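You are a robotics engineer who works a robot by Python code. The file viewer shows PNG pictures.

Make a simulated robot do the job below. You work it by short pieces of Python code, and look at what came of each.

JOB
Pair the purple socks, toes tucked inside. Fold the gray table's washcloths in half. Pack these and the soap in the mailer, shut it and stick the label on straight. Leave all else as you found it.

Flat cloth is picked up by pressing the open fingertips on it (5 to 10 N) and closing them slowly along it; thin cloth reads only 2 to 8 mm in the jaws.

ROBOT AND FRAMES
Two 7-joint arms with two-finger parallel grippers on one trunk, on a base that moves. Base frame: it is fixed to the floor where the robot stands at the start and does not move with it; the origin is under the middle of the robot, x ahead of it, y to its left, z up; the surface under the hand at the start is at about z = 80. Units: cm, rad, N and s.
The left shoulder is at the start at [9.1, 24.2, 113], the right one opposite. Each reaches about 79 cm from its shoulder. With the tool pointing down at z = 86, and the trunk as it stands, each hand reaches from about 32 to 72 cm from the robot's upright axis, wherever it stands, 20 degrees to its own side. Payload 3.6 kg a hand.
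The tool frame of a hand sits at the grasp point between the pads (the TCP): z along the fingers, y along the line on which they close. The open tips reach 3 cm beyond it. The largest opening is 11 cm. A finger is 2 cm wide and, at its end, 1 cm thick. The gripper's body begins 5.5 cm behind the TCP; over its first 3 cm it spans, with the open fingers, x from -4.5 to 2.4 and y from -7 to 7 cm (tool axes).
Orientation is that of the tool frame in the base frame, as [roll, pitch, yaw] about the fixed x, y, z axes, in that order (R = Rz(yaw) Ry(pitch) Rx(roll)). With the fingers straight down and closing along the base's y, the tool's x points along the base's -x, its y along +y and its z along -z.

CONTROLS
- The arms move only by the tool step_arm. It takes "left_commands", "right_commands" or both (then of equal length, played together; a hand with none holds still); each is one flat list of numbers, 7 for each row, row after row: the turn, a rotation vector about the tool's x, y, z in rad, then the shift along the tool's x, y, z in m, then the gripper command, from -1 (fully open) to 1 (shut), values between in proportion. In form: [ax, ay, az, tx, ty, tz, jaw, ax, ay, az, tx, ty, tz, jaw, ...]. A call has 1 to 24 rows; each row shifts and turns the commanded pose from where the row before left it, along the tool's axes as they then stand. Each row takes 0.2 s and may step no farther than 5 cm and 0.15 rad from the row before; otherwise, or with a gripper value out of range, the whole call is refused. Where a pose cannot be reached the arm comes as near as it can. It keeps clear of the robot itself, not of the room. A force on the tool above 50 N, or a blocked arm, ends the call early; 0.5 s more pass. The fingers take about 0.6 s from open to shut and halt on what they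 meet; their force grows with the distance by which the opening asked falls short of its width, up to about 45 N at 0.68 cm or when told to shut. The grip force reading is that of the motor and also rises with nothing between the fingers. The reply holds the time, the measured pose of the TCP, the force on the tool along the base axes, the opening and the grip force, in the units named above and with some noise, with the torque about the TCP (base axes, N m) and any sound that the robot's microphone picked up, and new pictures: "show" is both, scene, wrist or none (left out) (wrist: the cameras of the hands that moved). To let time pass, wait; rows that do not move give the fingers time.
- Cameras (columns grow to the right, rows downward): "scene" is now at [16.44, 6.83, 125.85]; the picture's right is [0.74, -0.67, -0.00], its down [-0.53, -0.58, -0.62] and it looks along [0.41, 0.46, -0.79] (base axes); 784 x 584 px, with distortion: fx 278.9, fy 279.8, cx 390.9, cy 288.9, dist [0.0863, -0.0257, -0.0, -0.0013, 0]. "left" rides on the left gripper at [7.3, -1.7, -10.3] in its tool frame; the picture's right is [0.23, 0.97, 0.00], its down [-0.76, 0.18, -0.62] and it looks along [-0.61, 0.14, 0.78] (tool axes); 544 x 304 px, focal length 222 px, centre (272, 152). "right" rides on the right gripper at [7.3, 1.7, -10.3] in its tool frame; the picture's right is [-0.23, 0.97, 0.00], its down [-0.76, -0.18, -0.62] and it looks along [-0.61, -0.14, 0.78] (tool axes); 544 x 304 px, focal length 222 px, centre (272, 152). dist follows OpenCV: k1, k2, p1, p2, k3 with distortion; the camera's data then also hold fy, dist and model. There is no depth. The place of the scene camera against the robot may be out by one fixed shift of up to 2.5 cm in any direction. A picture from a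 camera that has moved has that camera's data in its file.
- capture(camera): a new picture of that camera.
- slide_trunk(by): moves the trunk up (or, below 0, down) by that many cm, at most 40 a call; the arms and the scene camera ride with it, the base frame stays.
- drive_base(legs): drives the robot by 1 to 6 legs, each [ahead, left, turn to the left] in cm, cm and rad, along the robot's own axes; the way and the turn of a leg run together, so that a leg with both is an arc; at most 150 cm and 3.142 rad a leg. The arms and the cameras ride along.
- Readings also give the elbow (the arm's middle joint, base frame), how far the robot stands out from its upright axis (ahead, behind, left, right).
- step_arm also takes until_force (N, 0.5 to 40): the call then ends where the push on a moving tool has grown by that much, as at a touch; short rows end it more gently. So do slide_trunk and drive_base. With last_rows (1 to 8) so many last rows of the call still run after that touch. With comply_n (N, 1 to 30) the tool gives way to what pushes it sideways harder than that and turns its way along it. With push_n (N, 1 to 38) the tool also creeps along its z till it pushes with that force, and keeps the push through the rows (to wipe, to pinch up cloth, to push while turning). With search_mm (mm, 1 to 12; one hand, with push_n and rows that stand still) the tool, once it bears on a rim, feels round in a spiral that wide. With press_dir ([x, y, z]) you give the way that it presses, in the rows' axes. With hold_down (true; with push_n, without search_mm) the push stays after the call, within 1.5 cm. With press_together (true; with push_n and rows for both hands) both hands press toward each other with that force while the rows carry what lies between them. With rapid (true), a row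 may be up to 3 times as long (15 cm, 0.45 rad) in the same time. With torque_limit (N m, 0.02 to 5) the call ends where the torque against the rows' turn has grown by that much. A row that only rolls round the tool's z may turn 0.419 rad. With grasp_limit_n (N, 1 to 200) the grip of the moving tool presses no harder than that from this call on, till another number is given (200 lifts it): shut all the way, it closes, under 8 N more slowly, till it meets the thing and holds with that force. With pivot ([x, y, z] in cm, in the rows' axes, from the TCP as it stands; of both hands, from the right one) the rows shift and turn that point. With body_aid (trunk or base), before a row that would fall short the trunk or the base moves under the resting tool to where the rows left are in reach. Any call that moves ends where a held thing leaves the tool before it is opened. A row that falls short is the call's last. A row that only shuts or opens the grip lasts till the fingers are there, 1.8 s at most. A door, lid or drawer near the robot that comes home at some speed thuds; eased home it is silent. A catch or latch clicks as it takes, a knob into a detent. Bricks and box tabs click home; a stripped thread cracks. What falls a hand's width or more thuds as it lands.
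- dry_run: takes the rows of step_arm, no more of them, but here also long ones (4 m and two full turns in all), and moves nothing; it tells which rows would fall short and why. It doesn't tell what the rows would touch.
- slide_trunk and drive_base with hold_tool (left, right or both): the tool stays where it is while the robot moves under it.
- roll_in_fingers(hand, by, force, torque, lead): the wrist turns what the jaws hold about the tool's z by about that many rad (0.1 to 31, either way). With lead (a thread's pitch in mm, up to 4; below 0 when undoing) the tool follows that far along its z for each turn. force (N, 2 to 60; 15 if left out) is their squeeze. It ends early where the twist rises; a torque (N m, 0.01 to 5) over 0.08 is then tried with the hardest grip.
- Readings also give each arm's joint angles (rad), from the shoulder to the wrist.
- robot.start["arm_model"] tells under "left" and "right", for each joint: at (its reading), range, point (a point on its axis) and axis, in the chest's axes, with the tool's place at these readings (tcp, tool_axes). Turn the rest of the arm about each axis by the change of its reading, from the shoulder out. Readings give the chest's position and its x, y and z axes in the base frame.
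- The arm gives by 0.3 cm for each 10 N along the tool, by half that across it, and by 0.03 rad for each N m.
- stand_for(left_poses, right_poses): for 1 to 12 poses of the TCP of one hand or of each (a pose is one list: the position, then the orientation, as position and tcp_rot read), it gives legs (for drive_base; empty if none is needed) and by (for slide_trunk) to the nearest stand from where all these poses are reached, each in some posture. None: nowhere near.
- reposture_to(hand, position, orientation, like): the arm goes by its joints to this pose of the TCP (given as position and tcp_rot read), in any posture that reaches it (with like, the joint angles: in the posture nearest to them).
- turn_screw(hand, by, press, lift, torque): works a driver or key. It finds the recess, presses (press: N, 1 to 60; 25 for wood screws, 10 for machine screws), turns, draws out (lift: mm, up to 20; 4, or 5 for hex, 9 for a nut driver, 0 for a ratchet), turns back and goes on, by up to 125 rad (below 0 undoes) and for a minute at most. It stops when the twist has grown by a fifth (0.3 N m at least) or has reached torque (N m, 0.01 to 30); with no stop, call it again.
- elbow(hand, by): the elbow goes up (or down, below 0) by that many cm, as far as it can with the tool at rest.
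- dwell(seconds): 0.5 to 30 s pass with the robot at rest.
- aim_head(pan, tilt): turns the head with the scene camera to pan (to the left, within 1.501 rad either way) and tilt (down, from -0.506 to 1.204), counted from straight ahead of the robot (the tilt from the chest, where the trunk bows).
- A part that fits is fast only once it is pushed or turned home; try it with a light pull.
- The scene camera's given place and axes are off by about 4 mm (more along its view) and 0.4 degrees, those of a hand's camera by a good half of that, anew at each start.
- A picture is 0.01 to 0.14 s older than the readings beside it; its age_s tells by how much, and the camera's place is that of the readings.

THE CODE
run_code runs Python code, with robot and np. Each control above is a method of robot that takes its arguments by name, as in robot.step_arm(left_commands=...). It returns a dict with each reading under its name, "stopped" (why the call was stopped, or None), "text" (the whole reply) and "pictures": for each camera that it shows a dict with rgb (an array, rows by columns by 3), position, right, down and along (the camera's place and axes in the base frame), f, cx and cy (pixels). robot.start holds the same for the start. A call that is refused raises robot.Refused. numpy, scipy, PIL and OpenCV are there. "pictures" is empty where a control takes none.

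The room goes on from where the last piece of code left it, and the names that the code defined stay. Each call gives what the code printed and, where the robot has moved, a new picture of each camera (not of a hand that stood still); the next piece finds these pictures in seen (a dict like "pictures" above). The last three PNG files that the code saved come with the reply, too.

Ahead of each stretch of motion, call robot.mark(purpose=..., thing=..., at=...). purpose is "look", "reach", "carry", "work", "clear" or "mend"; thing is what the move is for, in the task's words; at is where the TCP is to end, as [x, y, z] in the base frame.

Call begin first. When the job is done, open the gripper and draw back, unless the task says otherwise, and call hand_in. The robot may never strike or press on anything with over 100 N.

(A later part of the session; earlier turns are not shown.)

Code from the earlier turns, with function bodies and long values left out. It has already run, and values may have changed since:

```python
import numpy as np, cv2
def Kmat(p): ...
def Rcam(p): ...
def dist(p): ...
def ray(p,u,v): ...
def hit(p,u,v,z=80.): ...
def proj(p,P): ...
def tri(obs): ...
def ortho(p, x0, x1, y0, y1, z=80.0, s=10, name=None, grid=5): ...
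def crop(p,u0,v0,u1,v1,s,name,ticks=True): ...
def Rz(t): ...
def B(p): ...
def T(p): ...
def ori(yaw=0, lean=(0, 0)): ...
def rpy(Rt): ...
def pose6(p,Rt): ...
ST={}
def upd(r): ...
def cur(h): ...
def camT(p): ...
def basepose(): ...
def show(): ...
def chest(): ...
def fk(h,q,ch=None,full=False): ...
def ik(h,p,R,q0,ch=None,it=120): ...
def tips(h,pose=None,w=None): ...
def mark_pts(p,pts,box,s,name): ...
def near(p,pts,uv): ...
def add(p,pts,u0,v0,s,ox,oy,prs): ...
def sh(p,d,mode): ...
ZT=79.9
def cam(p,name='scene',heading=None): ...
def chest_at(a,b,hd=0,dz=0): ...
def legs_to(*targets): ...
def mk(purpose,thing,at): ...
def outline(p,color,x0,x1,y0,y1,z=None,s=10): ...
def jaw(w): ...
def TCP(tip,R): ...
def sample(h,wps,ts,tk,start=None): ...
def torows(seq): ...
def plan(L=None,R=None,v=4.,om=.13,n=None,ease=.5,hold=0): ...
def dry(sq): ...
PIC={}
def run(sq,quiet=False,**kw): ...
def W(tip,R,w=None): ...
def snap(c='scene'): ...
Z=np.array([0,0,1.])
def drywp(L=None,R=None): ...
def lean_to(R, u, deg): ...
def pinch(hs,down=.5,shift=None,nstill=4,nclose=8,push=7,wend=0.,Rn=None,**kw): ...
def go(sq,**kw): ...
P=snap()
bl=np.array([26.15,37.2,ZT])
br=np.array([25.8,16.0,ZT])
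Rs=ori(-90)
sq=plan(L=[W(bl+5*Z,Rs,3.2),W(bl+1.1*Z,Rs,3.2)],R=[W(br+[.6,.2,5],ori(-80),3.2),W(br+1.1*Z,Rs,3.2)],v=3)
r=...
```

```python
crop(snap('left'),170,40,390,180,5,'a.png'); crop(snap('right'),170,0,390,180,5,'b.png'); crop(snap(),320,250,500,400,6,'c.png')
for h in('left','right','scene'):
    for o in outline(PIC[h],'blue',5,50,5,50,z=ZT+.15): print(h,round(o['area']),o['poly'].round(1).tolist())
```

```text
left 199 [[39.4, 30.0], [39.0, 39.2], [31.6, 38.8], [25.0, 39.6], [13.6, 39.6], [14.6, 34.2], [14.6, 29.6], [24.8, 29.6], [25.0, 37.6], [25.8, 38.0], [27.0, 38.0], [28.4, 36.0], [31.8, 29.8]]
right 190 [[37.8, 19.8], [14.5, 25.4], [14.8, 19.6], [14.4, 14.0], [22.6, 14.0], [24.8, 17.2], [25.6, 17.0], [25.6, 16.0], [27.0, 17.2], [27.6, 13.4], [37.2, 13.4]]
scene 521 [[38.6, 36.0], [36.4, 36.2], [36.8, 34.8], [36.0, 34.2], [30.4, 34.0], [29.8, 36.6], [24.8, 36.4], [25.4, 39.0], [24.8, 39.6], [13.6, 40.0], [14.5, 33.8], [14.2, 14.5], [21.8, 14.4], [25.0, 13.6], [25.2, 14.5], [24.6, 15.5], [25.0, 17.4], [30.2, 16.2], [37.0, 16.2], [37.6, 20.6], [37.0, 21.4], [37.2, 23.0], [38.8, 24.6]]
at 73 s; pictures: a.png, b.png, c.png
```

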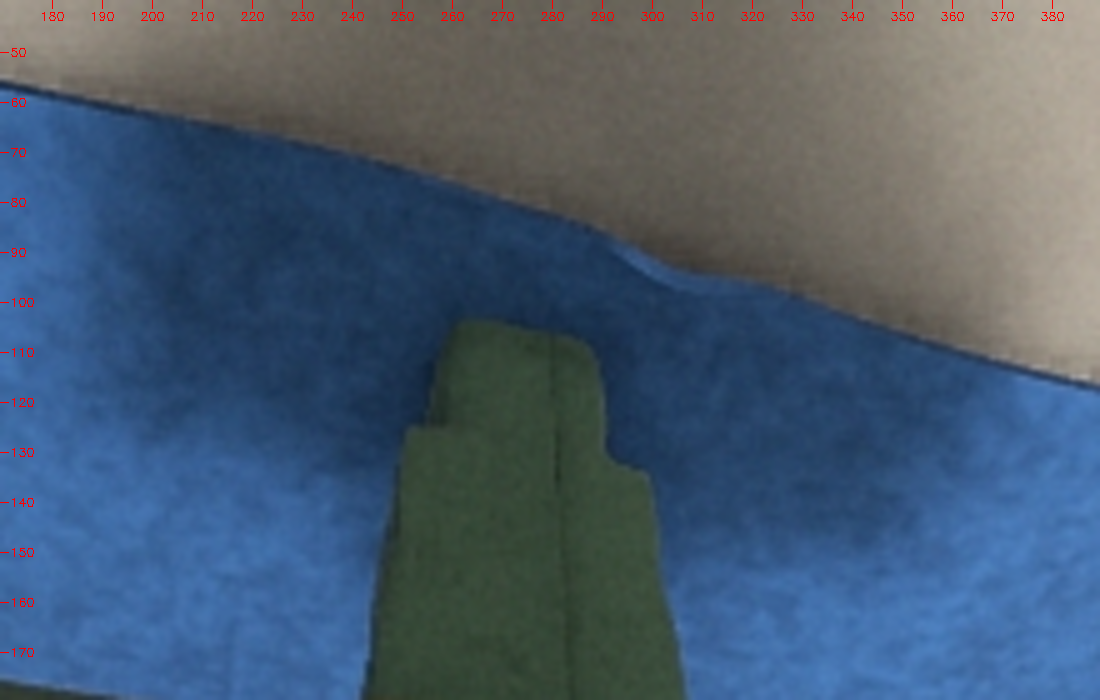

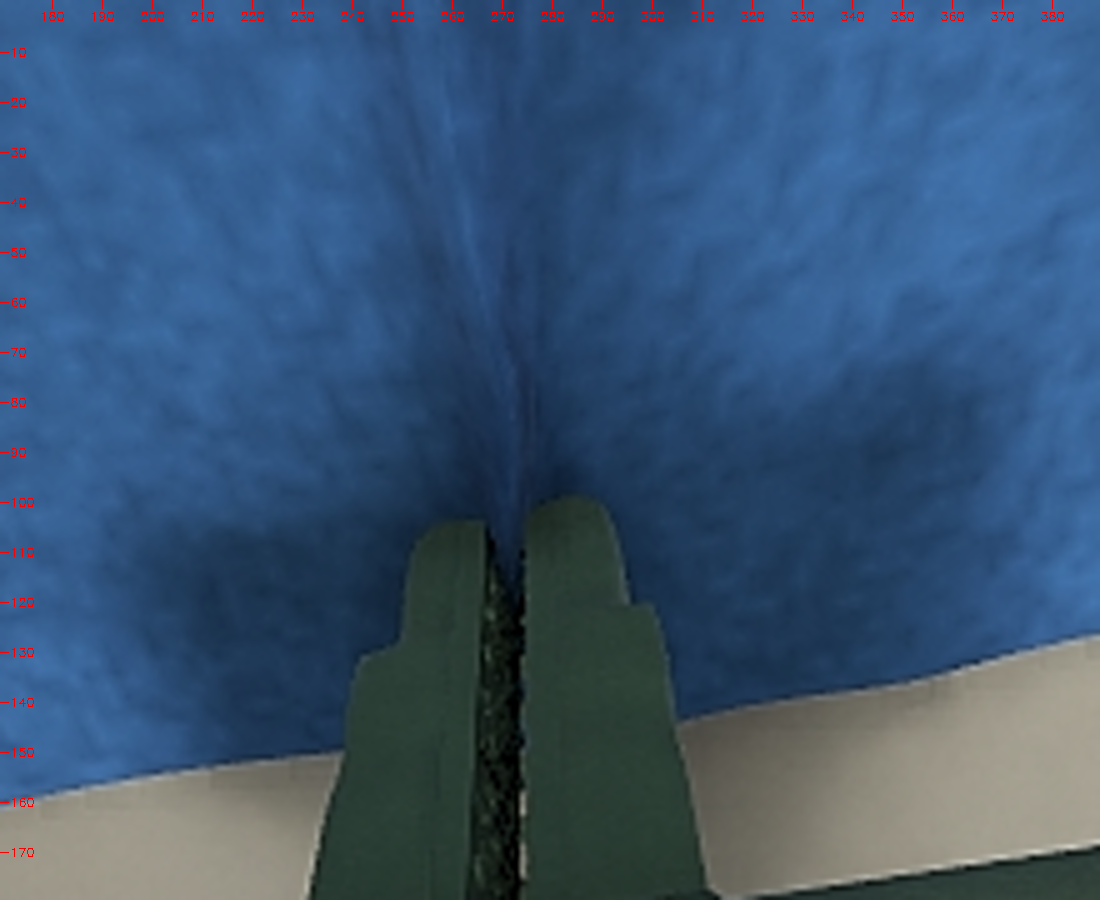

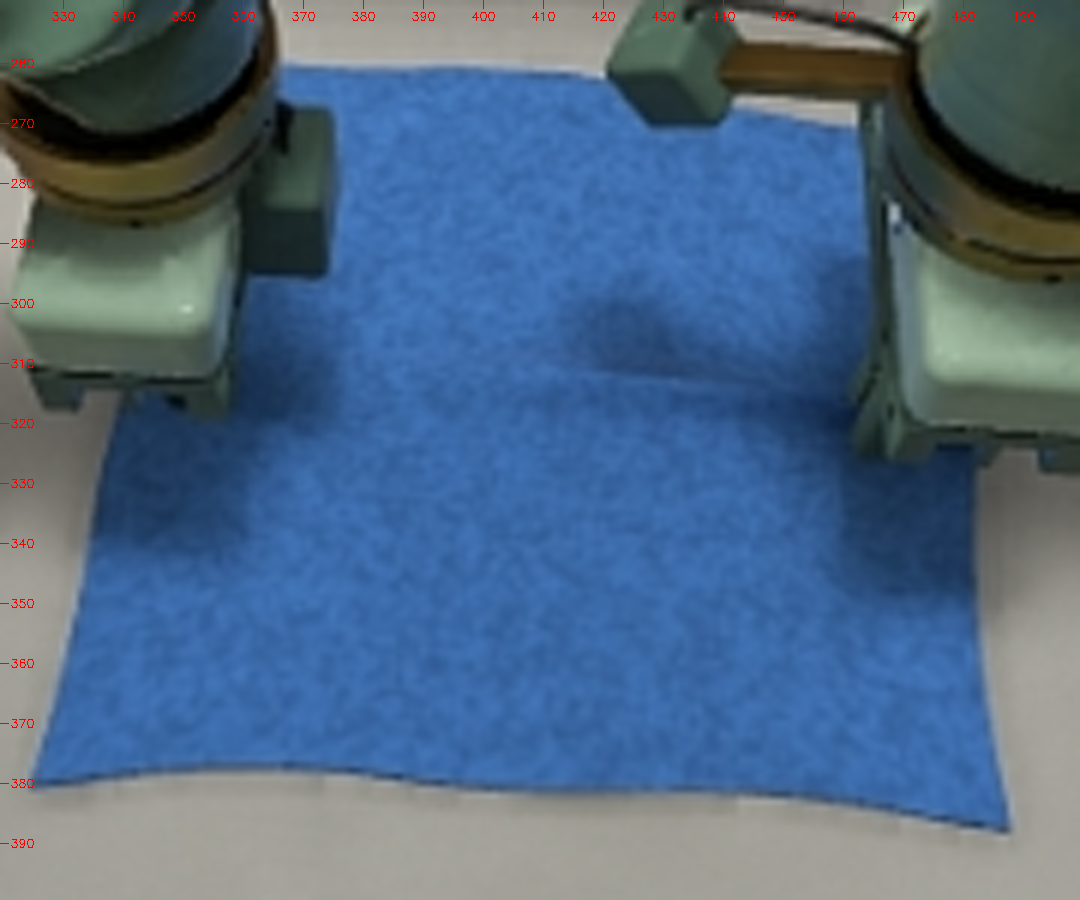

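```python
mk('mend','the blue washcloth',bl+3*Z)
r=go(plan(L=[W(bl+1.0*Z,Rs,.2),W(bl+1.3*Z,Rs,3),W(bl+1.0*Z,Rs,4.5)],v=1,n=4,ease=0,hold=1))
r=pinch(['left'],down=.65,nclose=13,push=8.5,nstill=4)
crop(snap('left'),170,40,390,180,5,'a.png')
for o in outline(PIC['left'],'blue',5,50,5,50,z=ZT+.15): print(round(o['area']),o['poly'].round(1).tolist())
```

```text
left tip [26.14 37.23 80.57] err [-0.01  0.02 -0.33] 0.006 F [-0.2  0.1  0.2] w 4.5 g 0.0 el [14. 63. 96.]
  rows 5 t 73.9 stopped None ["left joints allow a turn about the tool's z of: [3.665, -2.618]"]
  left tip [26.13 37.14 80.08] err [-0.01 -0.08  0.16] 0.004 F [-1.1 -1.5  8.2] w 0.39 g 28.2 el [14. 63. 95.]
  rows 20 t 80.3 stopped None ["left joints allow a turn about the tool's z of: [3.665, -2.618]"]
168 [[38.6, 29.8], [37.4, 39.6], [28.8, 38.0], [27.2, 39.4], [26.4, 39.0], [25.6, 39.4], [15.5, 40.2], [15.5, 29.8], [24.0, 29.6], [24.4, 31.0], [24.4, 36.0], [25.4, 38.0], [26.2, 36.4], [26.6, 38.0], [27.6, 37.6], [32.6, 29.8]]
at 80 s; pictures: scene, left, a.png
```

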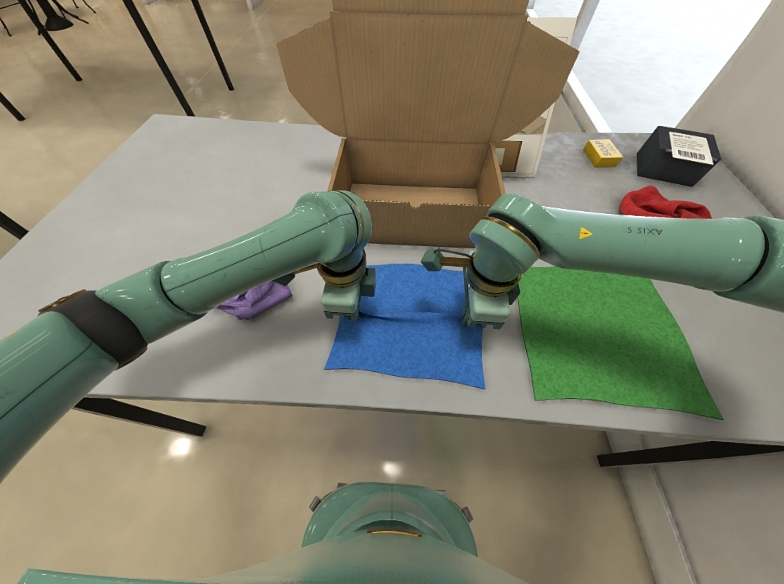

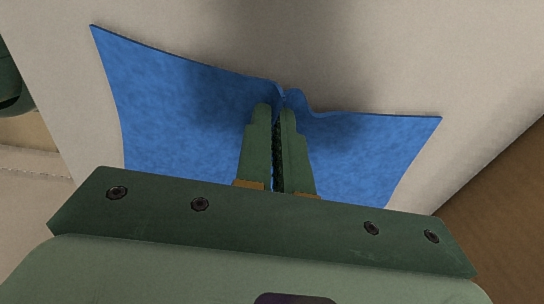

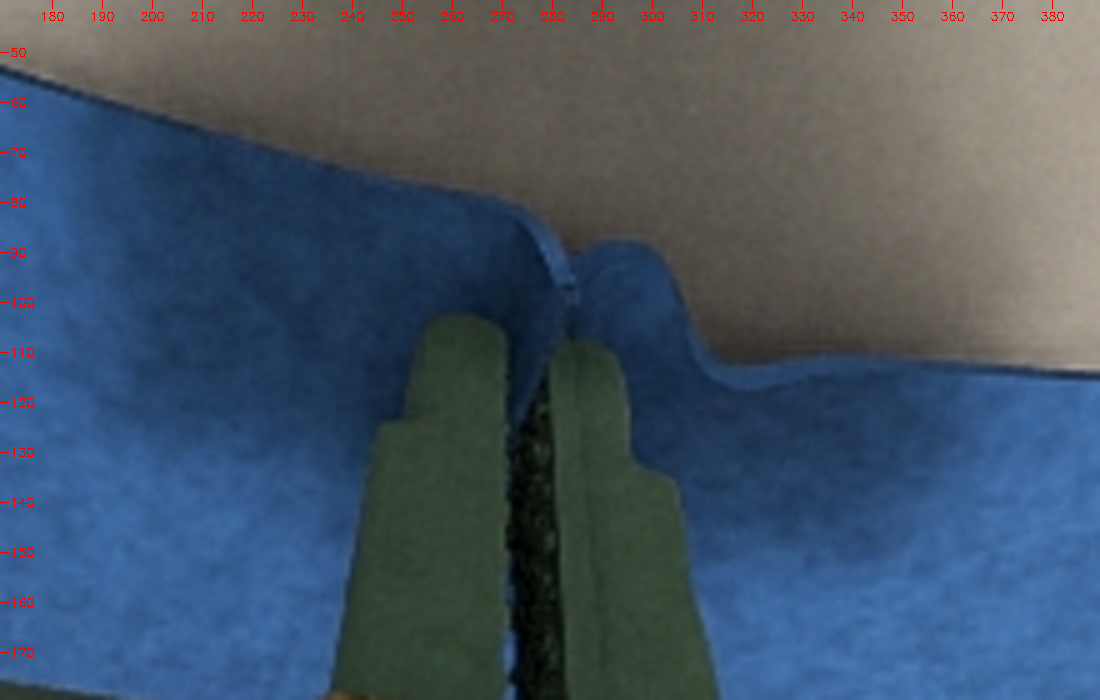

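```python
A=np.array([1.,0,0])
def both(pts,pl,pr,Rl=None,Rr=None):
    L=[];R=[]
    for p in pts:
        da,dz=p[0],p[1]; ln=p[2] if len(p)>2 else 0; w=p[3] if len(p)>3 else None
        L.append(W(pl+da*A+dz*Z,lean_to(Rs if Rl is None else Rl,A,ln),w)); R.append(W(pr+da*A+dz*Z,lean_to(Rs if Rr is None else Rr,A,ln),w))
    return dict(L=L,R=R)
br2=br+[.2,0,0]
mk('work','fold the blue washcloth in half',[35.7,37.2,ZT+16.6])
r=go(plan(**both([(.6,3),(4,9),(9.6,13.8)],bl,br2),v=1.8))
crop(snap(),280,150,540,400,4,'a.png')
```

```text
left tip [35.79 37.21 93.28] err [ 0.04  0.   -0.42] 0.002 F [-0.2 -0.2  0.1] w 0.39 g 28.1 el [ 20.  60. 107.]
  right tip [35.58 15.95 93.38] err [-0.02 -0.04 -0.32] 0.004 F [ 0.2  0.  -0.5] w 0.34 g 45.7 el [ 20.  -8. 115.]
  rows 10 t 82.8 stopped None ["left joints allow a turn about the tool's z of: [3.665, -3.491]", "right joints allow a turn about the tool's z of: [4.538, -1.92]"]
at 83 s; pictures: scene, right, left, a.png
```

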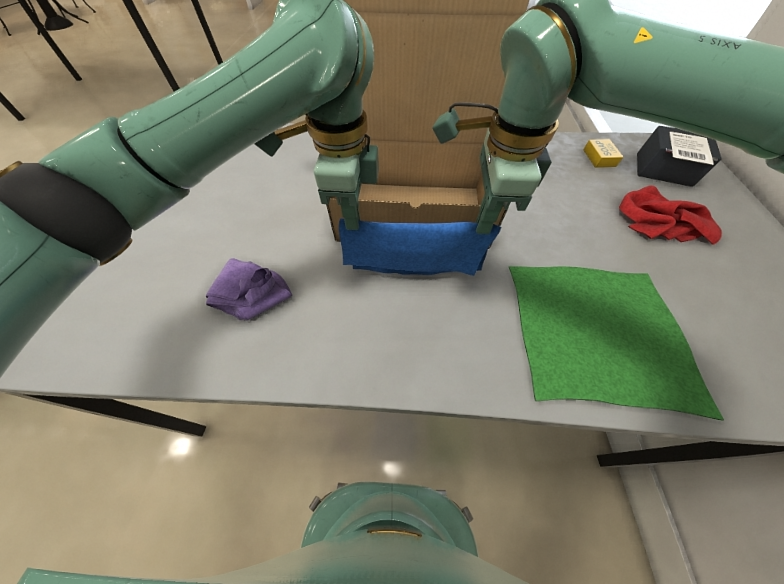

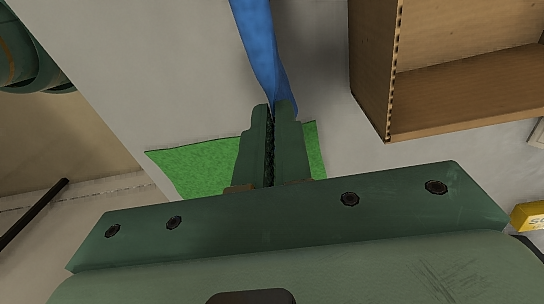

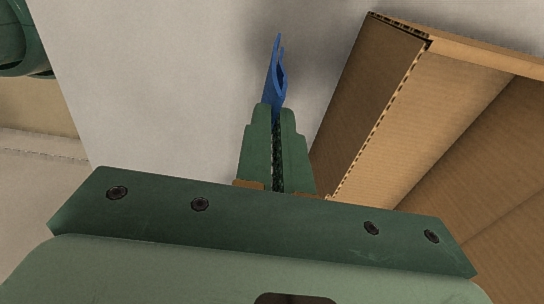

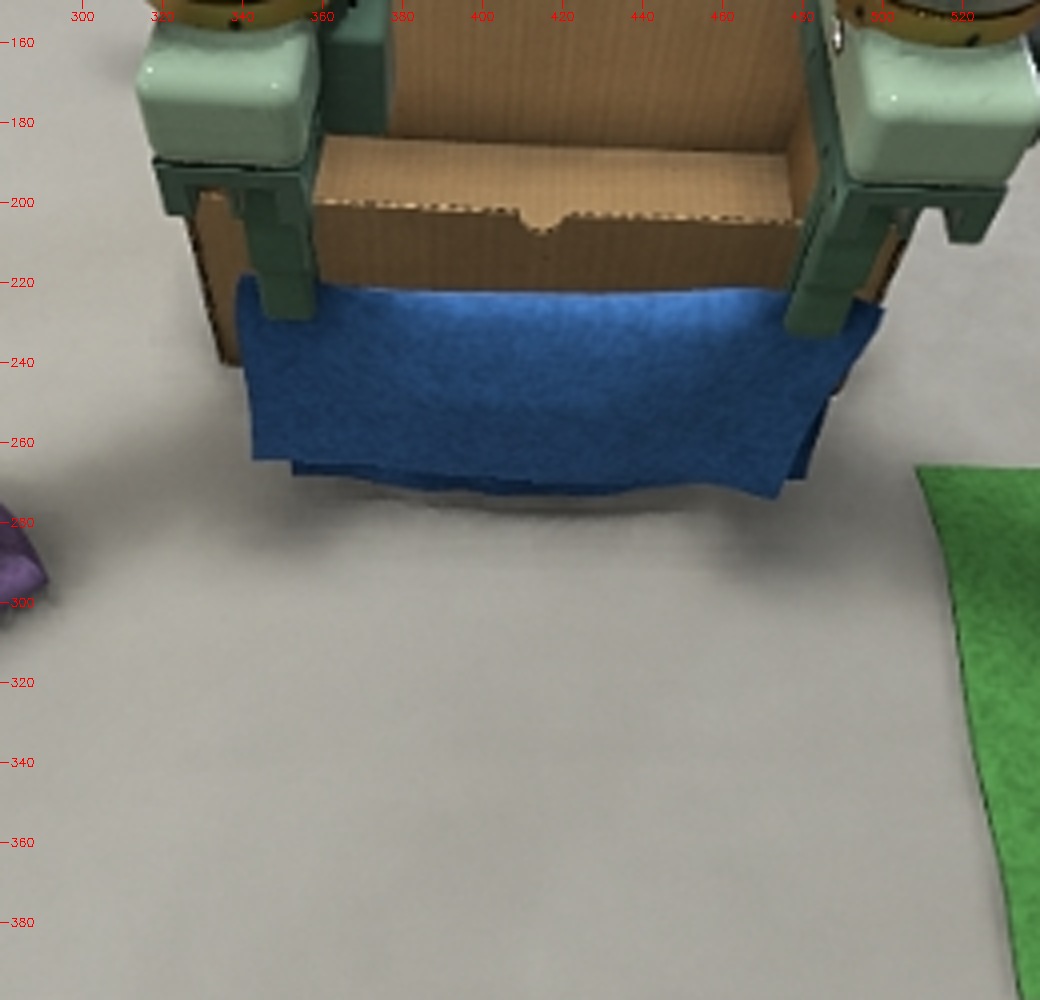

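```python
mk('work','fold the blue washcloth in half',[21.6,37.2,ZT+4])
r=go(plan(**both([(8.2,11.6,3),(3.9,7.9,12),(0,4,22),(-2.8,1.4,32)],bl,br2),v=1.7))
crop(snap(),280,200,540,400,4,'a.png')
mk('clear','the blue washcloth',[20,37.2,ZT+12])
r=go(plan(**both([(-2.8,1.4,32,1.0),(-3.2,1.6,32,2.0),(-5.2,3.6,28,2.4),(-4,8,10,3.5),(-1,10,0,4.5)],bl,br2),v=2,ease=0.2,n=12))
P=snap(); ortho(P,15,45,5,48,z=ZT+.4,s=25,name='b.png',grid=2)
for o in outline(P,'blue',5,50,5,50,z=ZT+.3): print(round(o['area']),o['poly'].round(1).tolist())
```

```text
left tip [23.28 37.27 81.3 ] err [-0.06  0.08  0.01] 0.007 F [ 0.1 -0.3  0. ] w 0.39 g 27.6 el [11. 66. 94.]
  right tip [23.16 16.13 81.3 ] err [-0.03  0.12  0.01] 0.007 F [0.4 0.4 0. ] w 0.34 g 44.8 el [ 21.  -1. 122.]
  rows 12 t 85.9 stopped None ["left joints allow a turn about the tool's z of: [4.363, -3.316]", "right joints allow a turn about the tool's z of: [2.443, -3.665]"]
  left tip [25.07 37.16 89.95] err [-0.09 -0.02  0.05] 0.008 F [ 0.  -0.3  0.3] w 4.58 g 0.1 el [ 18.  64. 104.]
  right tip [24.99 15.89 90.01] err [-0.02 -0.12  0.11] 0.005 F [ 0.5 -0.2 -0.2] w 4.52 g 0.0 el [ 17.  -8. 127.]
  rows 12 t 89.2 stopped None ["left joints allow a turn about the tool's z of: [4.014, -3.316]", "right joints allow a turn about the tool's z of: [3.491, -2.443]"]
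339 [[34.2, 39.2], [30.6, 39.4], [27.4, 38.2], [26.6, 40.0], [22.0, 39.8], [22.4, 13.5], [27.0, 13.8], [27.6, 14.4], [29.2, 13.8], [34.6, 14.0], [36.0, 28.2], [35.4, 38.0]]
at 89 s; pictures: scene, right, left, a.png, b.png
```

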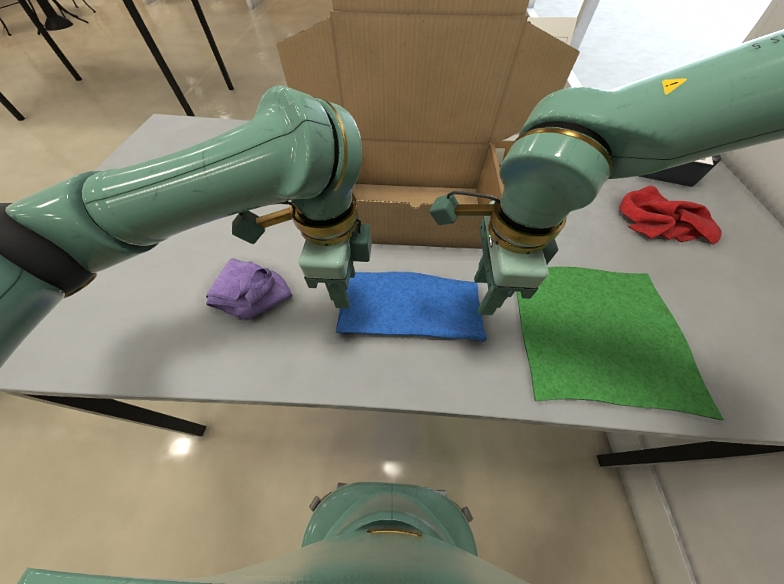

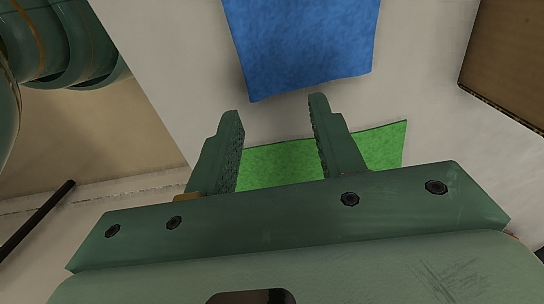

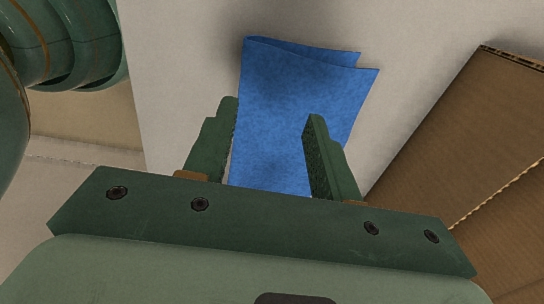

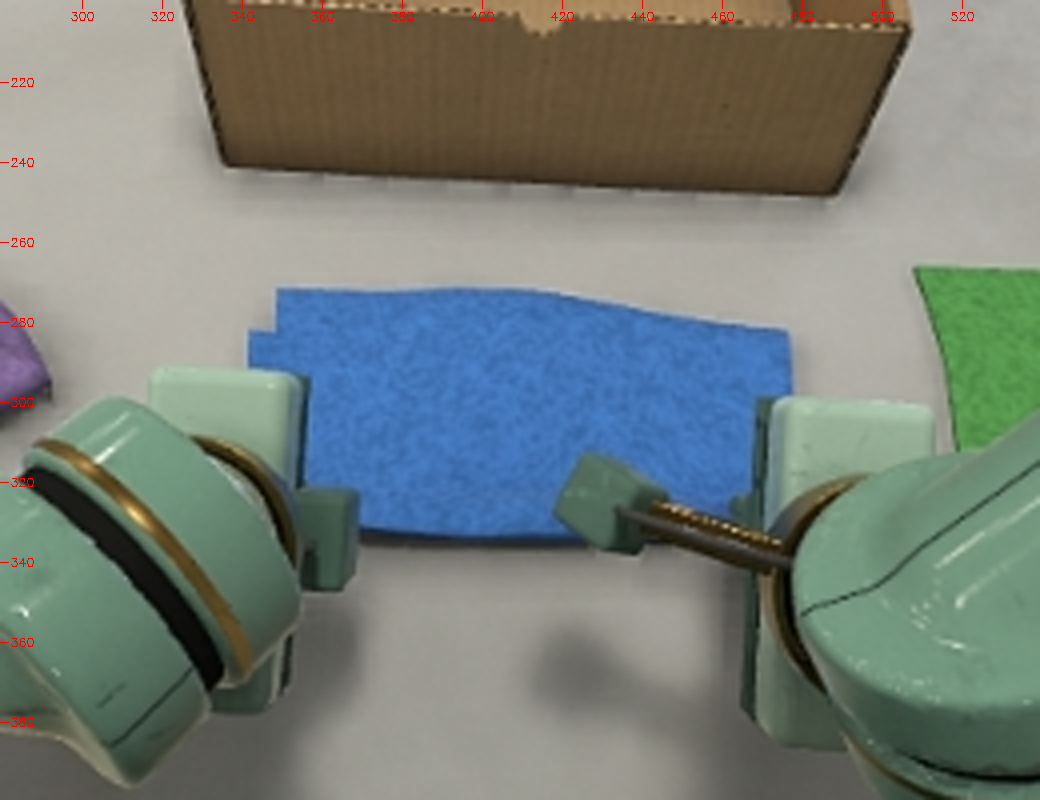

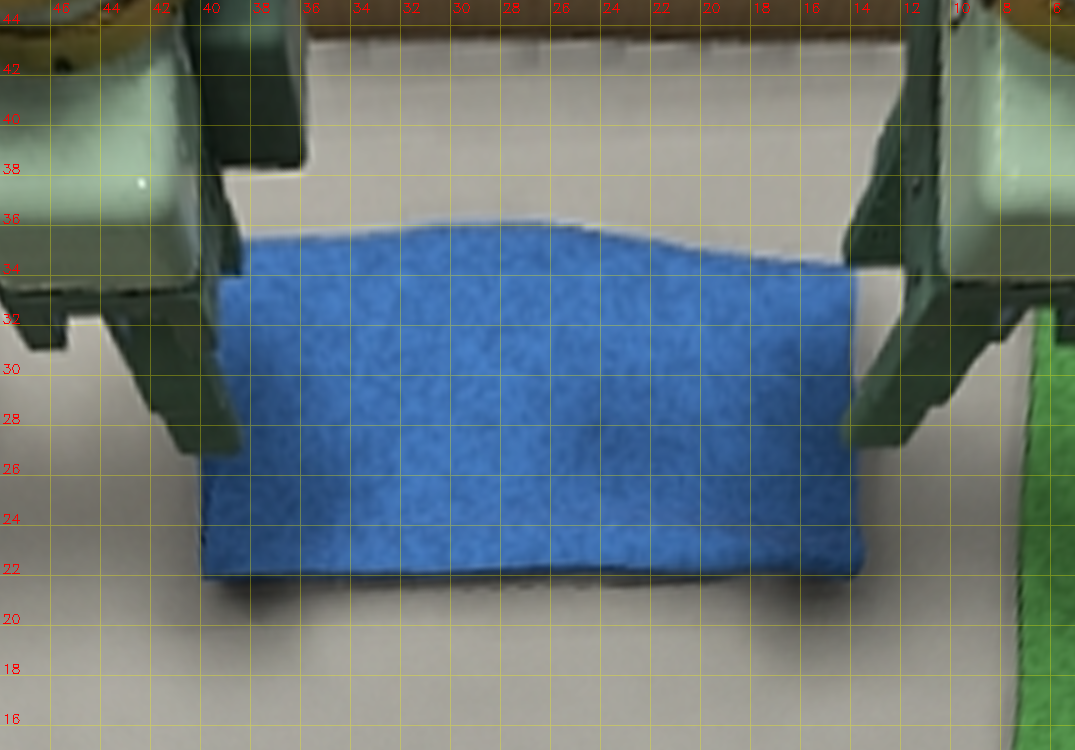

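```python
print(ST['stands out'])
gl=np.array([26.15,4.2,ZT]); gr=np.array([25.8,-16.8,ZT])
for b0 in(0,3,6):
    ch=chest_at(-18.4,b0)
    for h,p in(('left',gl),('right',gr)):
        q=ST[h+'_joint angles']
        for z in(8,3):
            q,e1,e2=ik(h,p+z*Z,Rs,q,ch)
        print(b0,h,q.round(2),round(e1,2),fk(h,q,ch,True)[2][3].round(0))
mk('reach','the green washcloth',gl+4*Z)
r=upd(robot.drive_base(legs=legs_to((-18.4,2,0)))); show(); print(ST['stands out'])
```

```text
[49.0, 31.0, 43.0, 43.0]
0 left [ 1.14  0.31 -1.18  1.8   1.86 -2.32  0.58] 0.0 [16. 31. 96.]
0 right [ 2.12  0.49 -2.4   1.99 -1.78  0.99 -0.48] 0.0 [ 18. -37. 121.]
3 left [ 1.16  0.22 -1.21  1.73  1.85 -2.32  0.6 ] 0.0 [17. 31. 96.]
3 right [ 2.15  0.57 -2.44  2.01 -1.8   0.99 -0.55] 0.0 [ 17. -37. 121.]
6 left [ 1.17  0.13 -1.23  1.65  1.82 -2.31  0.61] 0.0 [17. 31. 96.]
6 right [ 2.17  0.65 -2.49  2.02 -1.81  0.99 -0.62] 0.0 [ 15. -36. 121.]
left p [25.17 11.35 92.98] z [ 0.   -0.01 -1.  ] y [ 1.   -0.01  0.  ] F [ 0.1 -0.1  0.2] w 4.58 g 0.1 q [ 1.42  0.49 -1.21  2.    2.24 -2.36  0.73] el [ 18.  38. 104.]
right p [24.76 -9.98 92.99] z [ 0.  0. -1.] y [ 1.   -0.01  0.  ] F [ 0.1 -0.   0.1] w 4.52 g 0.2 q [ 2.32  0.45 -2.25  2.05 -1.59  1.18 -0.54] el [ 16. -34. 127.]
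base [-1.8374e+01  2.0690e+00 -1.0000e-02] chest [-11.2   2.3 113.4] clock 91.7 stopped None
[49.0, 31.0, 43.0, 43.0]
at 92 s; pictures: scene, right, left
```

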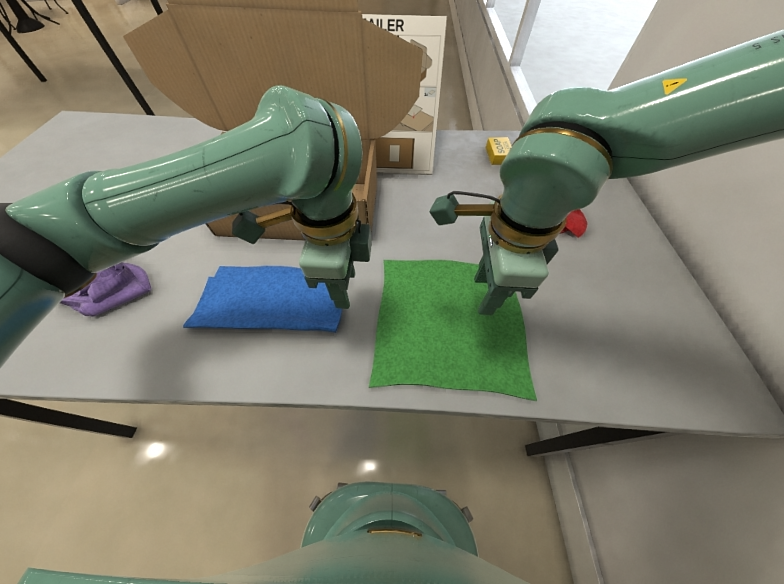

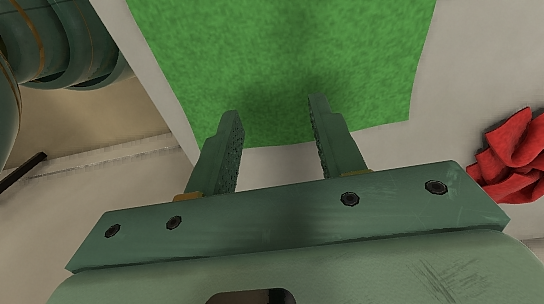

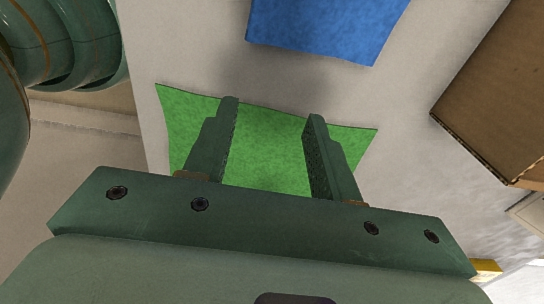

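```python
mk('reach','the green washcloth',gl+4*Z)
sq=plan(L=[W(gl+[-.2,1.5,4.5],Rs,4.3),W(gl+1.0*Z,Rs,4.3)],R=[W(gr+[-.2,1.5,4.5],Rs,4.3),W(gr+1.0*Z,Rs,4.3)],v=3)
r=go(sq); print(ST['stands out'])
for h in('left','right'):
    Q=snap(h)
    for o in outline(Q,'green',5,50,-25,15,z=ZT+.15): print(h,round(o['area']),o['poly'].round(1).tolist())
```

```text
left tip [26.11  4.19 80.91] err [-0.04 -0.    0.01] 0.003 F [0.2 0.2 0.3] w 4.29 g 0.0 el [17. 31. 97.]
  right tip [ 25.71 -16.76  80.85] err [-0.08  0.04 -0.05] 0.003 F [ 0.4 -0.2 -0.3] w 4.24 g 0.0 el [ 16. -39. 118.]
  rows 4 t 92.9 stopped None ["left joints allow a turn about the tool's z of: [3.84, -2.443]", "right joints allow a turn about the tool's z of: [4.189, -2.443]"]
[50.0, 31.0, 35.0, 49.0]
left 218 [[40.0, -4.1], [39.6, 6.6], [32.6, 6.1], [13.2, 7.0], [14.2, 0.3], [14.0, -4.1], [19.2, -4.1], [20.0, -3.1], [21.4, 2.2], [23.0, 4.6], [23.6, 4.6], [24.0, 3.6], [23.6, -4.1], [31.6, -3.9], [28.6, 2.2], [28.6, 4.4], [29.0, 4.6], [32.2, 2.1], [36.8, -3.6]]
right 219 [[39.0, -13.2], [13.6, -7.4], [12.8, -18.8], [19.6, -19.0], [22.4, -16.2], [23.4, -16.0], [23.0, -19.5], [28.0, -19.8], [28.0, -16.6], [28.8, -16.0], [30.4, -18.2], [30.6, -19.8], [39.0, -19.5]]
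at 93 s; pictures: scene, right, left
```

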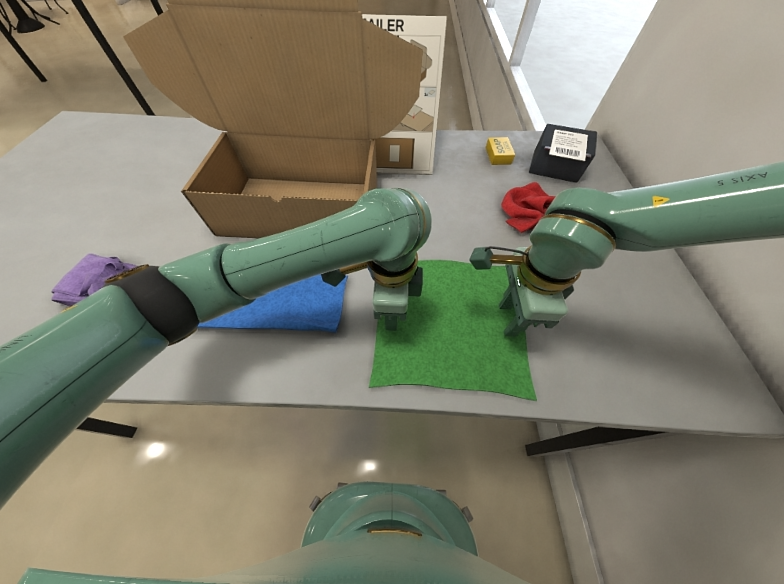

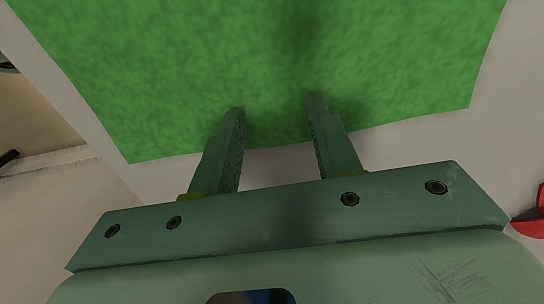

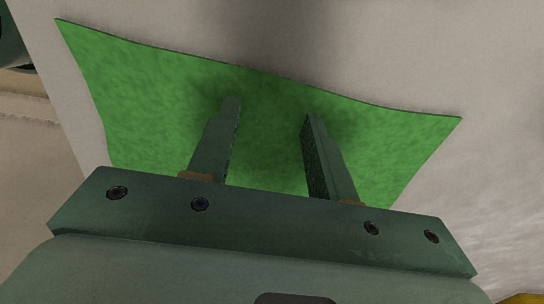

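```python
mk('reach','the green washcloth',gl+3*Z)
r=pinch(['left','right'],down=.65,nclose=12,push=8.5,nstill=3,shift={'left':[.2,0,0],'right':[.3,0,0]})
for h in('left','right'):
    Q=snap(h)
    for o in outline(Q,'green',5,50,-25,15,z=ZT+.15): print(h,round(o['area']),o['poly'].round(1).tolist())
gl2=gl+[.1,0,0]; gr2=gr+[.3,0,0]
if min(ST['left_gripper_width'],ST['right_gripper_width'])>.12:
    mk('work','fold the green washcloth in half',[35.7,4.2,ZT+16.6])
    r=go(plan(**both([(.6,3.2),(4,9.2),(9.6,13.8)],gl2,gr2),v=1.8)); print(ST['stands out'])
    crop(snap(),330,150,590,400,4,'a.png')
```

```text
left tip [26.3   4.15 80.05] err [-0.01 -0.03 -0.21] 0.003 F [-1.7 -1.9  7.8] w 0.36 g 29.4 el [17. 31. 96.]
  right tip [ 25.93 -16.77  79.95] err [-0.1  -0.02 -0.25] 0.008 F [-1.8  1.1  8. ] w 0.36 g 27.6 el [ 16. -39. 117.]
  rows 18 t 96.8 stopped None ["left joints allow a turn about the tool's z of: [3.665, -2.443]", "right joints allow a turn about the tool's z of: [4.189, -2.443]"]
left 171 [[38.8, -3.1], [38.0, 6.6], [28.6, 5.6], [25.8, 6.6], [15.2, 7.0], [16.0, 1.6], [15.8, -3.1], [24.2, -3.1], [24.6, 3.1], [25.4, 5.1], [26.2, 3.9], [27.0, 4.9], [27.8, 4.4], [32.2, -2.9]]
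right 186 [[37.6, -12.8], [15.4, -7.6], [14.8, -18.6], [22.8, -19.0], [25.0, -15.6], [25.8, -15.8], [25.8, -17.0], [26.4, -15.8], [27.0, -15.6], [27.8, -17.6], [27.8, -19.8], [37.4, -19.5]]
  left tip [35.93  4.18 93.23] err [ 0.08 -0.03 -0.47] 0.008 F [-0.2 -0.6  0.3] w 0.36 g 29.5 el [ 21.  28. 107.]
  right tip [ 35.82 -16.78  93.34] err [ 0.14  0.04 -0.36] 0.008 F [ 0.3  0.2 -0.4] w 0.36 g 27.7 el [ 16. -36. 123.]
  rows 10 t 99.3 stopped None ["left joints allow a turn about the tool's z of: [3.665, -3.316]", "right joints allow a turn about the tool's z of: [4.189, -1.92]"]
[60.0, 31.0, 33.0, 46.0]
at 99 s; pictures: scene, right, left, a.png
```

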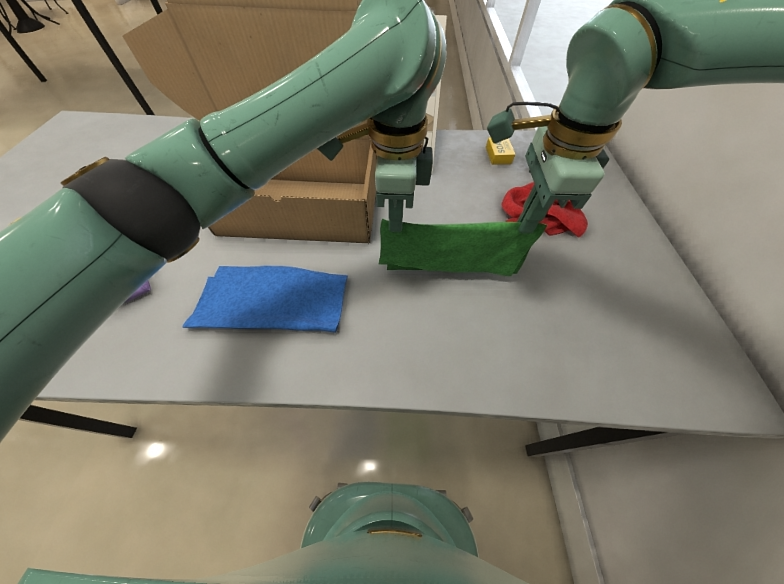

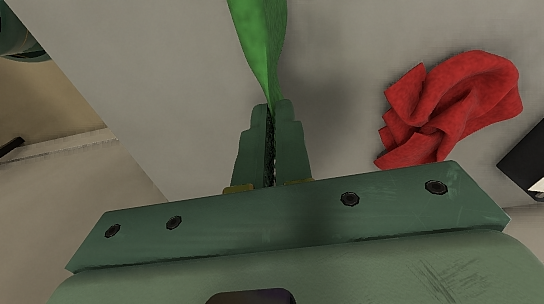

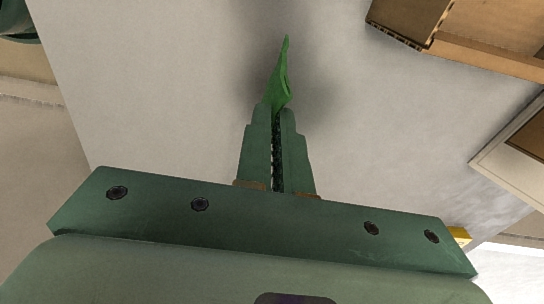

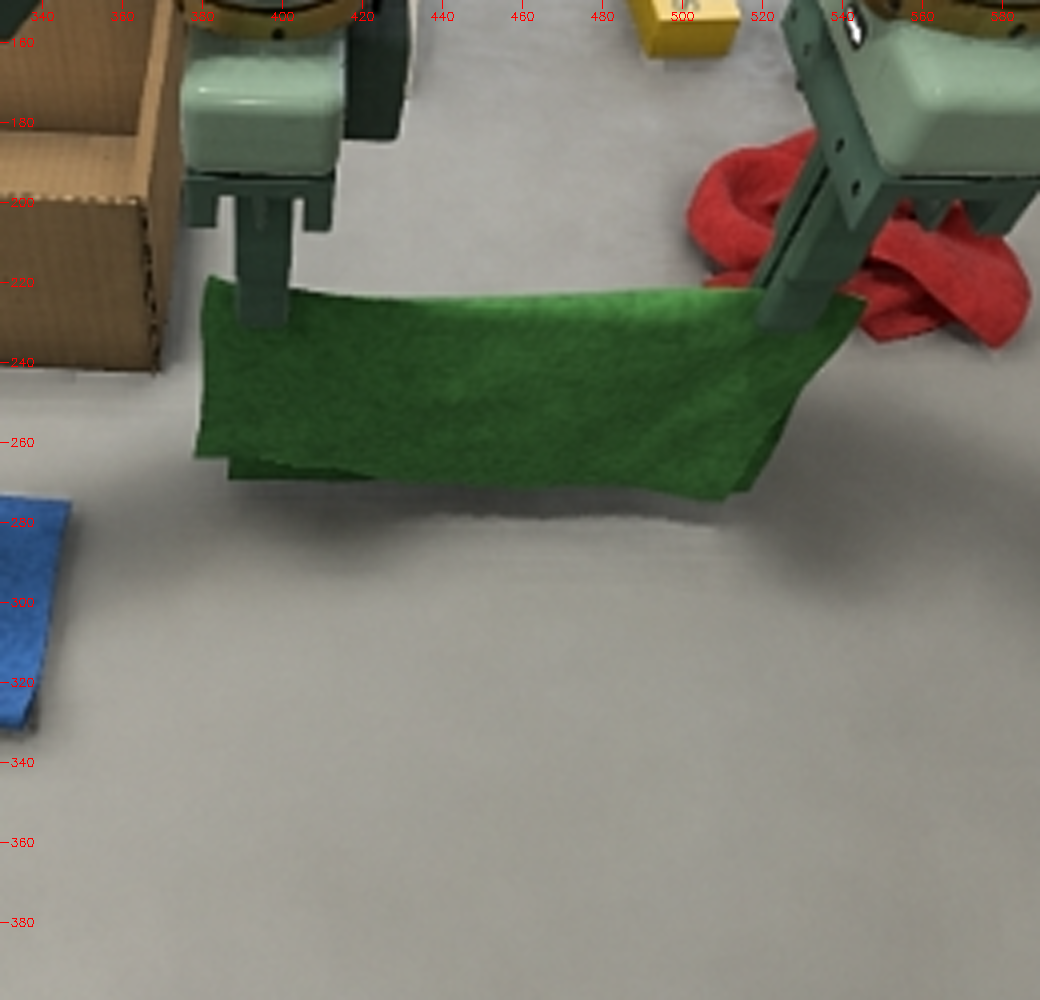

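```python
Rr=snap('right'); crop(Rr,360,35,540,185,6,'c.png')
mk('work','fold the green washcloth in half',[21.6,4.2,ZT+4])
r=go(plan(**both([(8.2,11.6,3),(3.9,7.9,12),(0,4,22),(-2.8,1.4,32)],gl2,gr2),v=1.7)); print(ST['stands out'])
mk('clear','the green washcloth',[20,4.2,ZT+7])
r=go(plan(**both([(-2.8,1.4,32,1.0),(-3.2,1.6,32,2.0),(-5.0,3.4,27,2.6),(-4.8,4.2,12,4),(-4.2,3.6,0,4.6)],gl2,gr2),v=2,ease=0.2,n=10)); print(ST['stands out'])
ortho(snap('left'),16,40,-6,12,z=ZT+.4,s=35,name='a.png',grid=1); ortho(snap('right'),16,40,-24,-6,z=ZT+.4,s=35,name='b.png',grid=1);
```

```text
Traceback (most recent call last):
  File "code39", line 4, in <module>
    r=go(plan(**both([(8.2,11.6,3),(3.9,7.9,12),(0,4,22),(-2.8,1.4,32)],gl2,gr2),v=1.7)); print(ST['stands out'])
  File "code23", line 7, in go
    raise Exception('NOT RUN (%d rows): '%N+r['text'])
Exception: NOT RUN (12 rows): right hand would fall short: row 11, 12 (row 11: joint 3, 5 at its end (1 is at the shoulder); short by 0.4 cm and 0.017 rad; another posture of the arm reaches the last pose; with body_aid the robot looks for a place from which the rows are in reach)
at 100 s; pictures: scene, c.png
```

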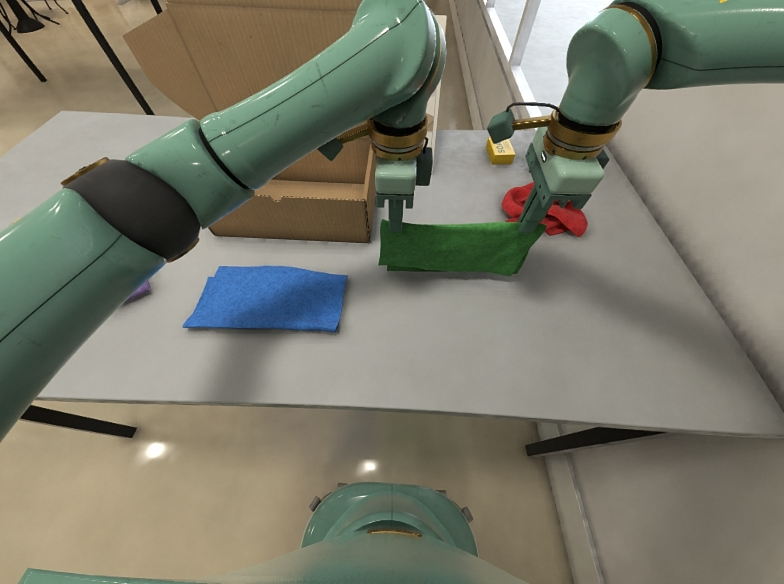

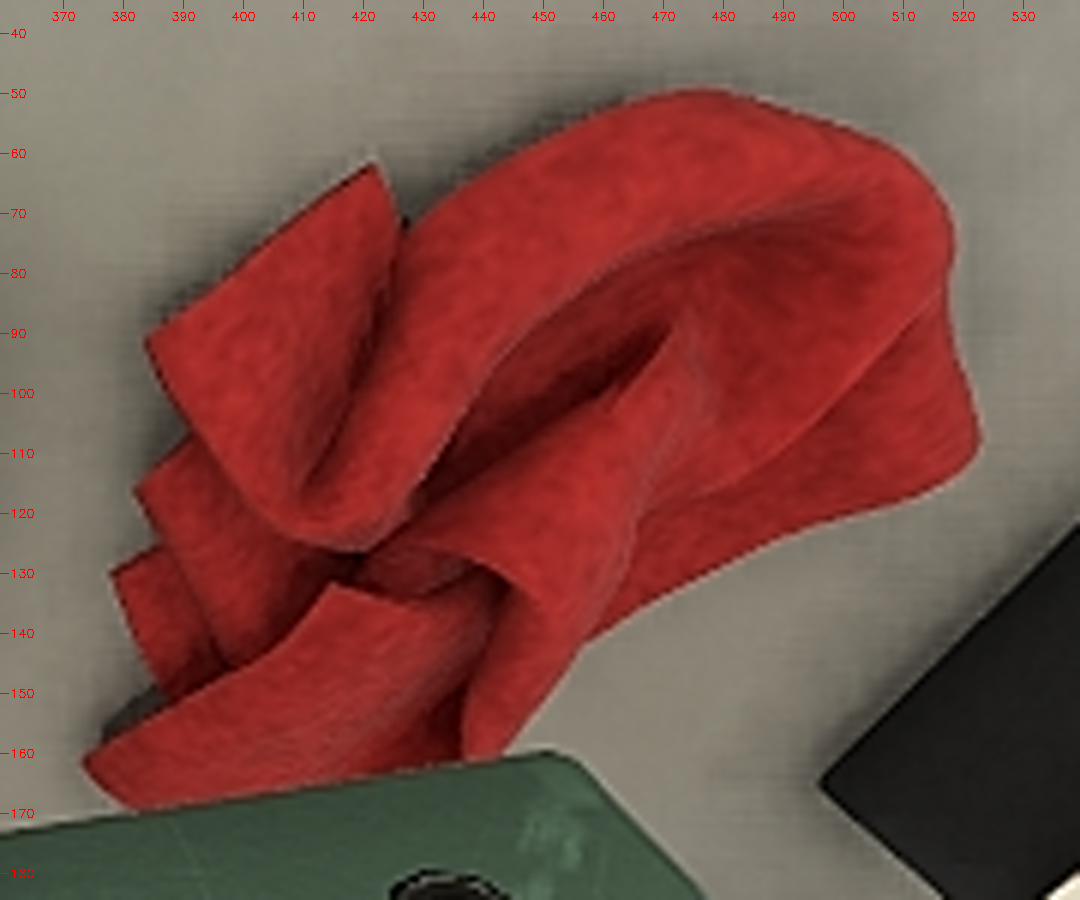

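```python
mk('work','fold the green washcloth in half',[21.9,4.2,ZT+4])
gl2=gl+[.1,0,0]; gr2=gr+[.3,0,0]
sq=plan(**both([(8.2,11.6,2),(3.9,7.9,9),(0.2,4,17),(-2.4,1.3,24)],gl2,gr2),v=1.7)
r=go(sq); print(ST['stands out'])
mk('clear','the green washcloth',[21,4.2,ZT+7])
r=go(plan(**both([(-2.4,1.3,24,1.0),(-2.9,1.4,24,2.2),(-4.4,3.2,19,2.8),(-4.2,4.6,8,4),(-3.6,5,0,4.6)],gl2,gr2),v=2,ease=0.2,n=9)); print(ST['stands out'])
ortho(snap('left'),16,40,-6,12,z=ZT+.4,s=35,name='a.png',grid=1); ortho(snap('right'),16,40,-24,-6,z=ZT+.4,s=35,name='b.png',grid=1);
```

```text
left tip [23.82  4.25 81.28] err [-0.03  0.06  0.08] 0.002 F [ 0.  -0.9  0. ] w 0.36 g 29.0 el [16. 33. 96.]
  right tip [ 23.64 -16.75  81.1 ] err [-0.05  0.05 -0.1 ] 0.007 F [-0.1  0.9  0. ] w 0.36 g 27.8 el [ 15. -41. 116.]
  rows 11 t 103.2 stopped None ["left joints allow a turn about the tool's z of: [3.84, -2.793]", "right joints allow a turn about the tool's z of: [3.316, -3.142]"]
[44.0, 31.0, 37.0, 51.0]
  left tip [22.61  4.18 84.91] err [-0.03 -0.01  0.01] 0.004 F [ 0.  -0.2  0.1] w 4.55 g 0.0 el [ 19.  32. 100.]
  right tip [ 22.52 -16.84  84.93] err [ 0.   -0.04  0.03] 0.007 F [ 0.  -0.3  0.1] w 4.55 g 0.1 el [ 14. -41. 120.]
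  rows 9 t 105.5 stopped None ["left joints allow a turn about the tool's z of: [4.014, -2.443]", "right joints allow a turn about the tool's z of: [4.189, -2.443]"]
[47.0, 31.0, 36.0, 51.0]
at 105 s; pictures: scene, right, left, a.png, b.png
```

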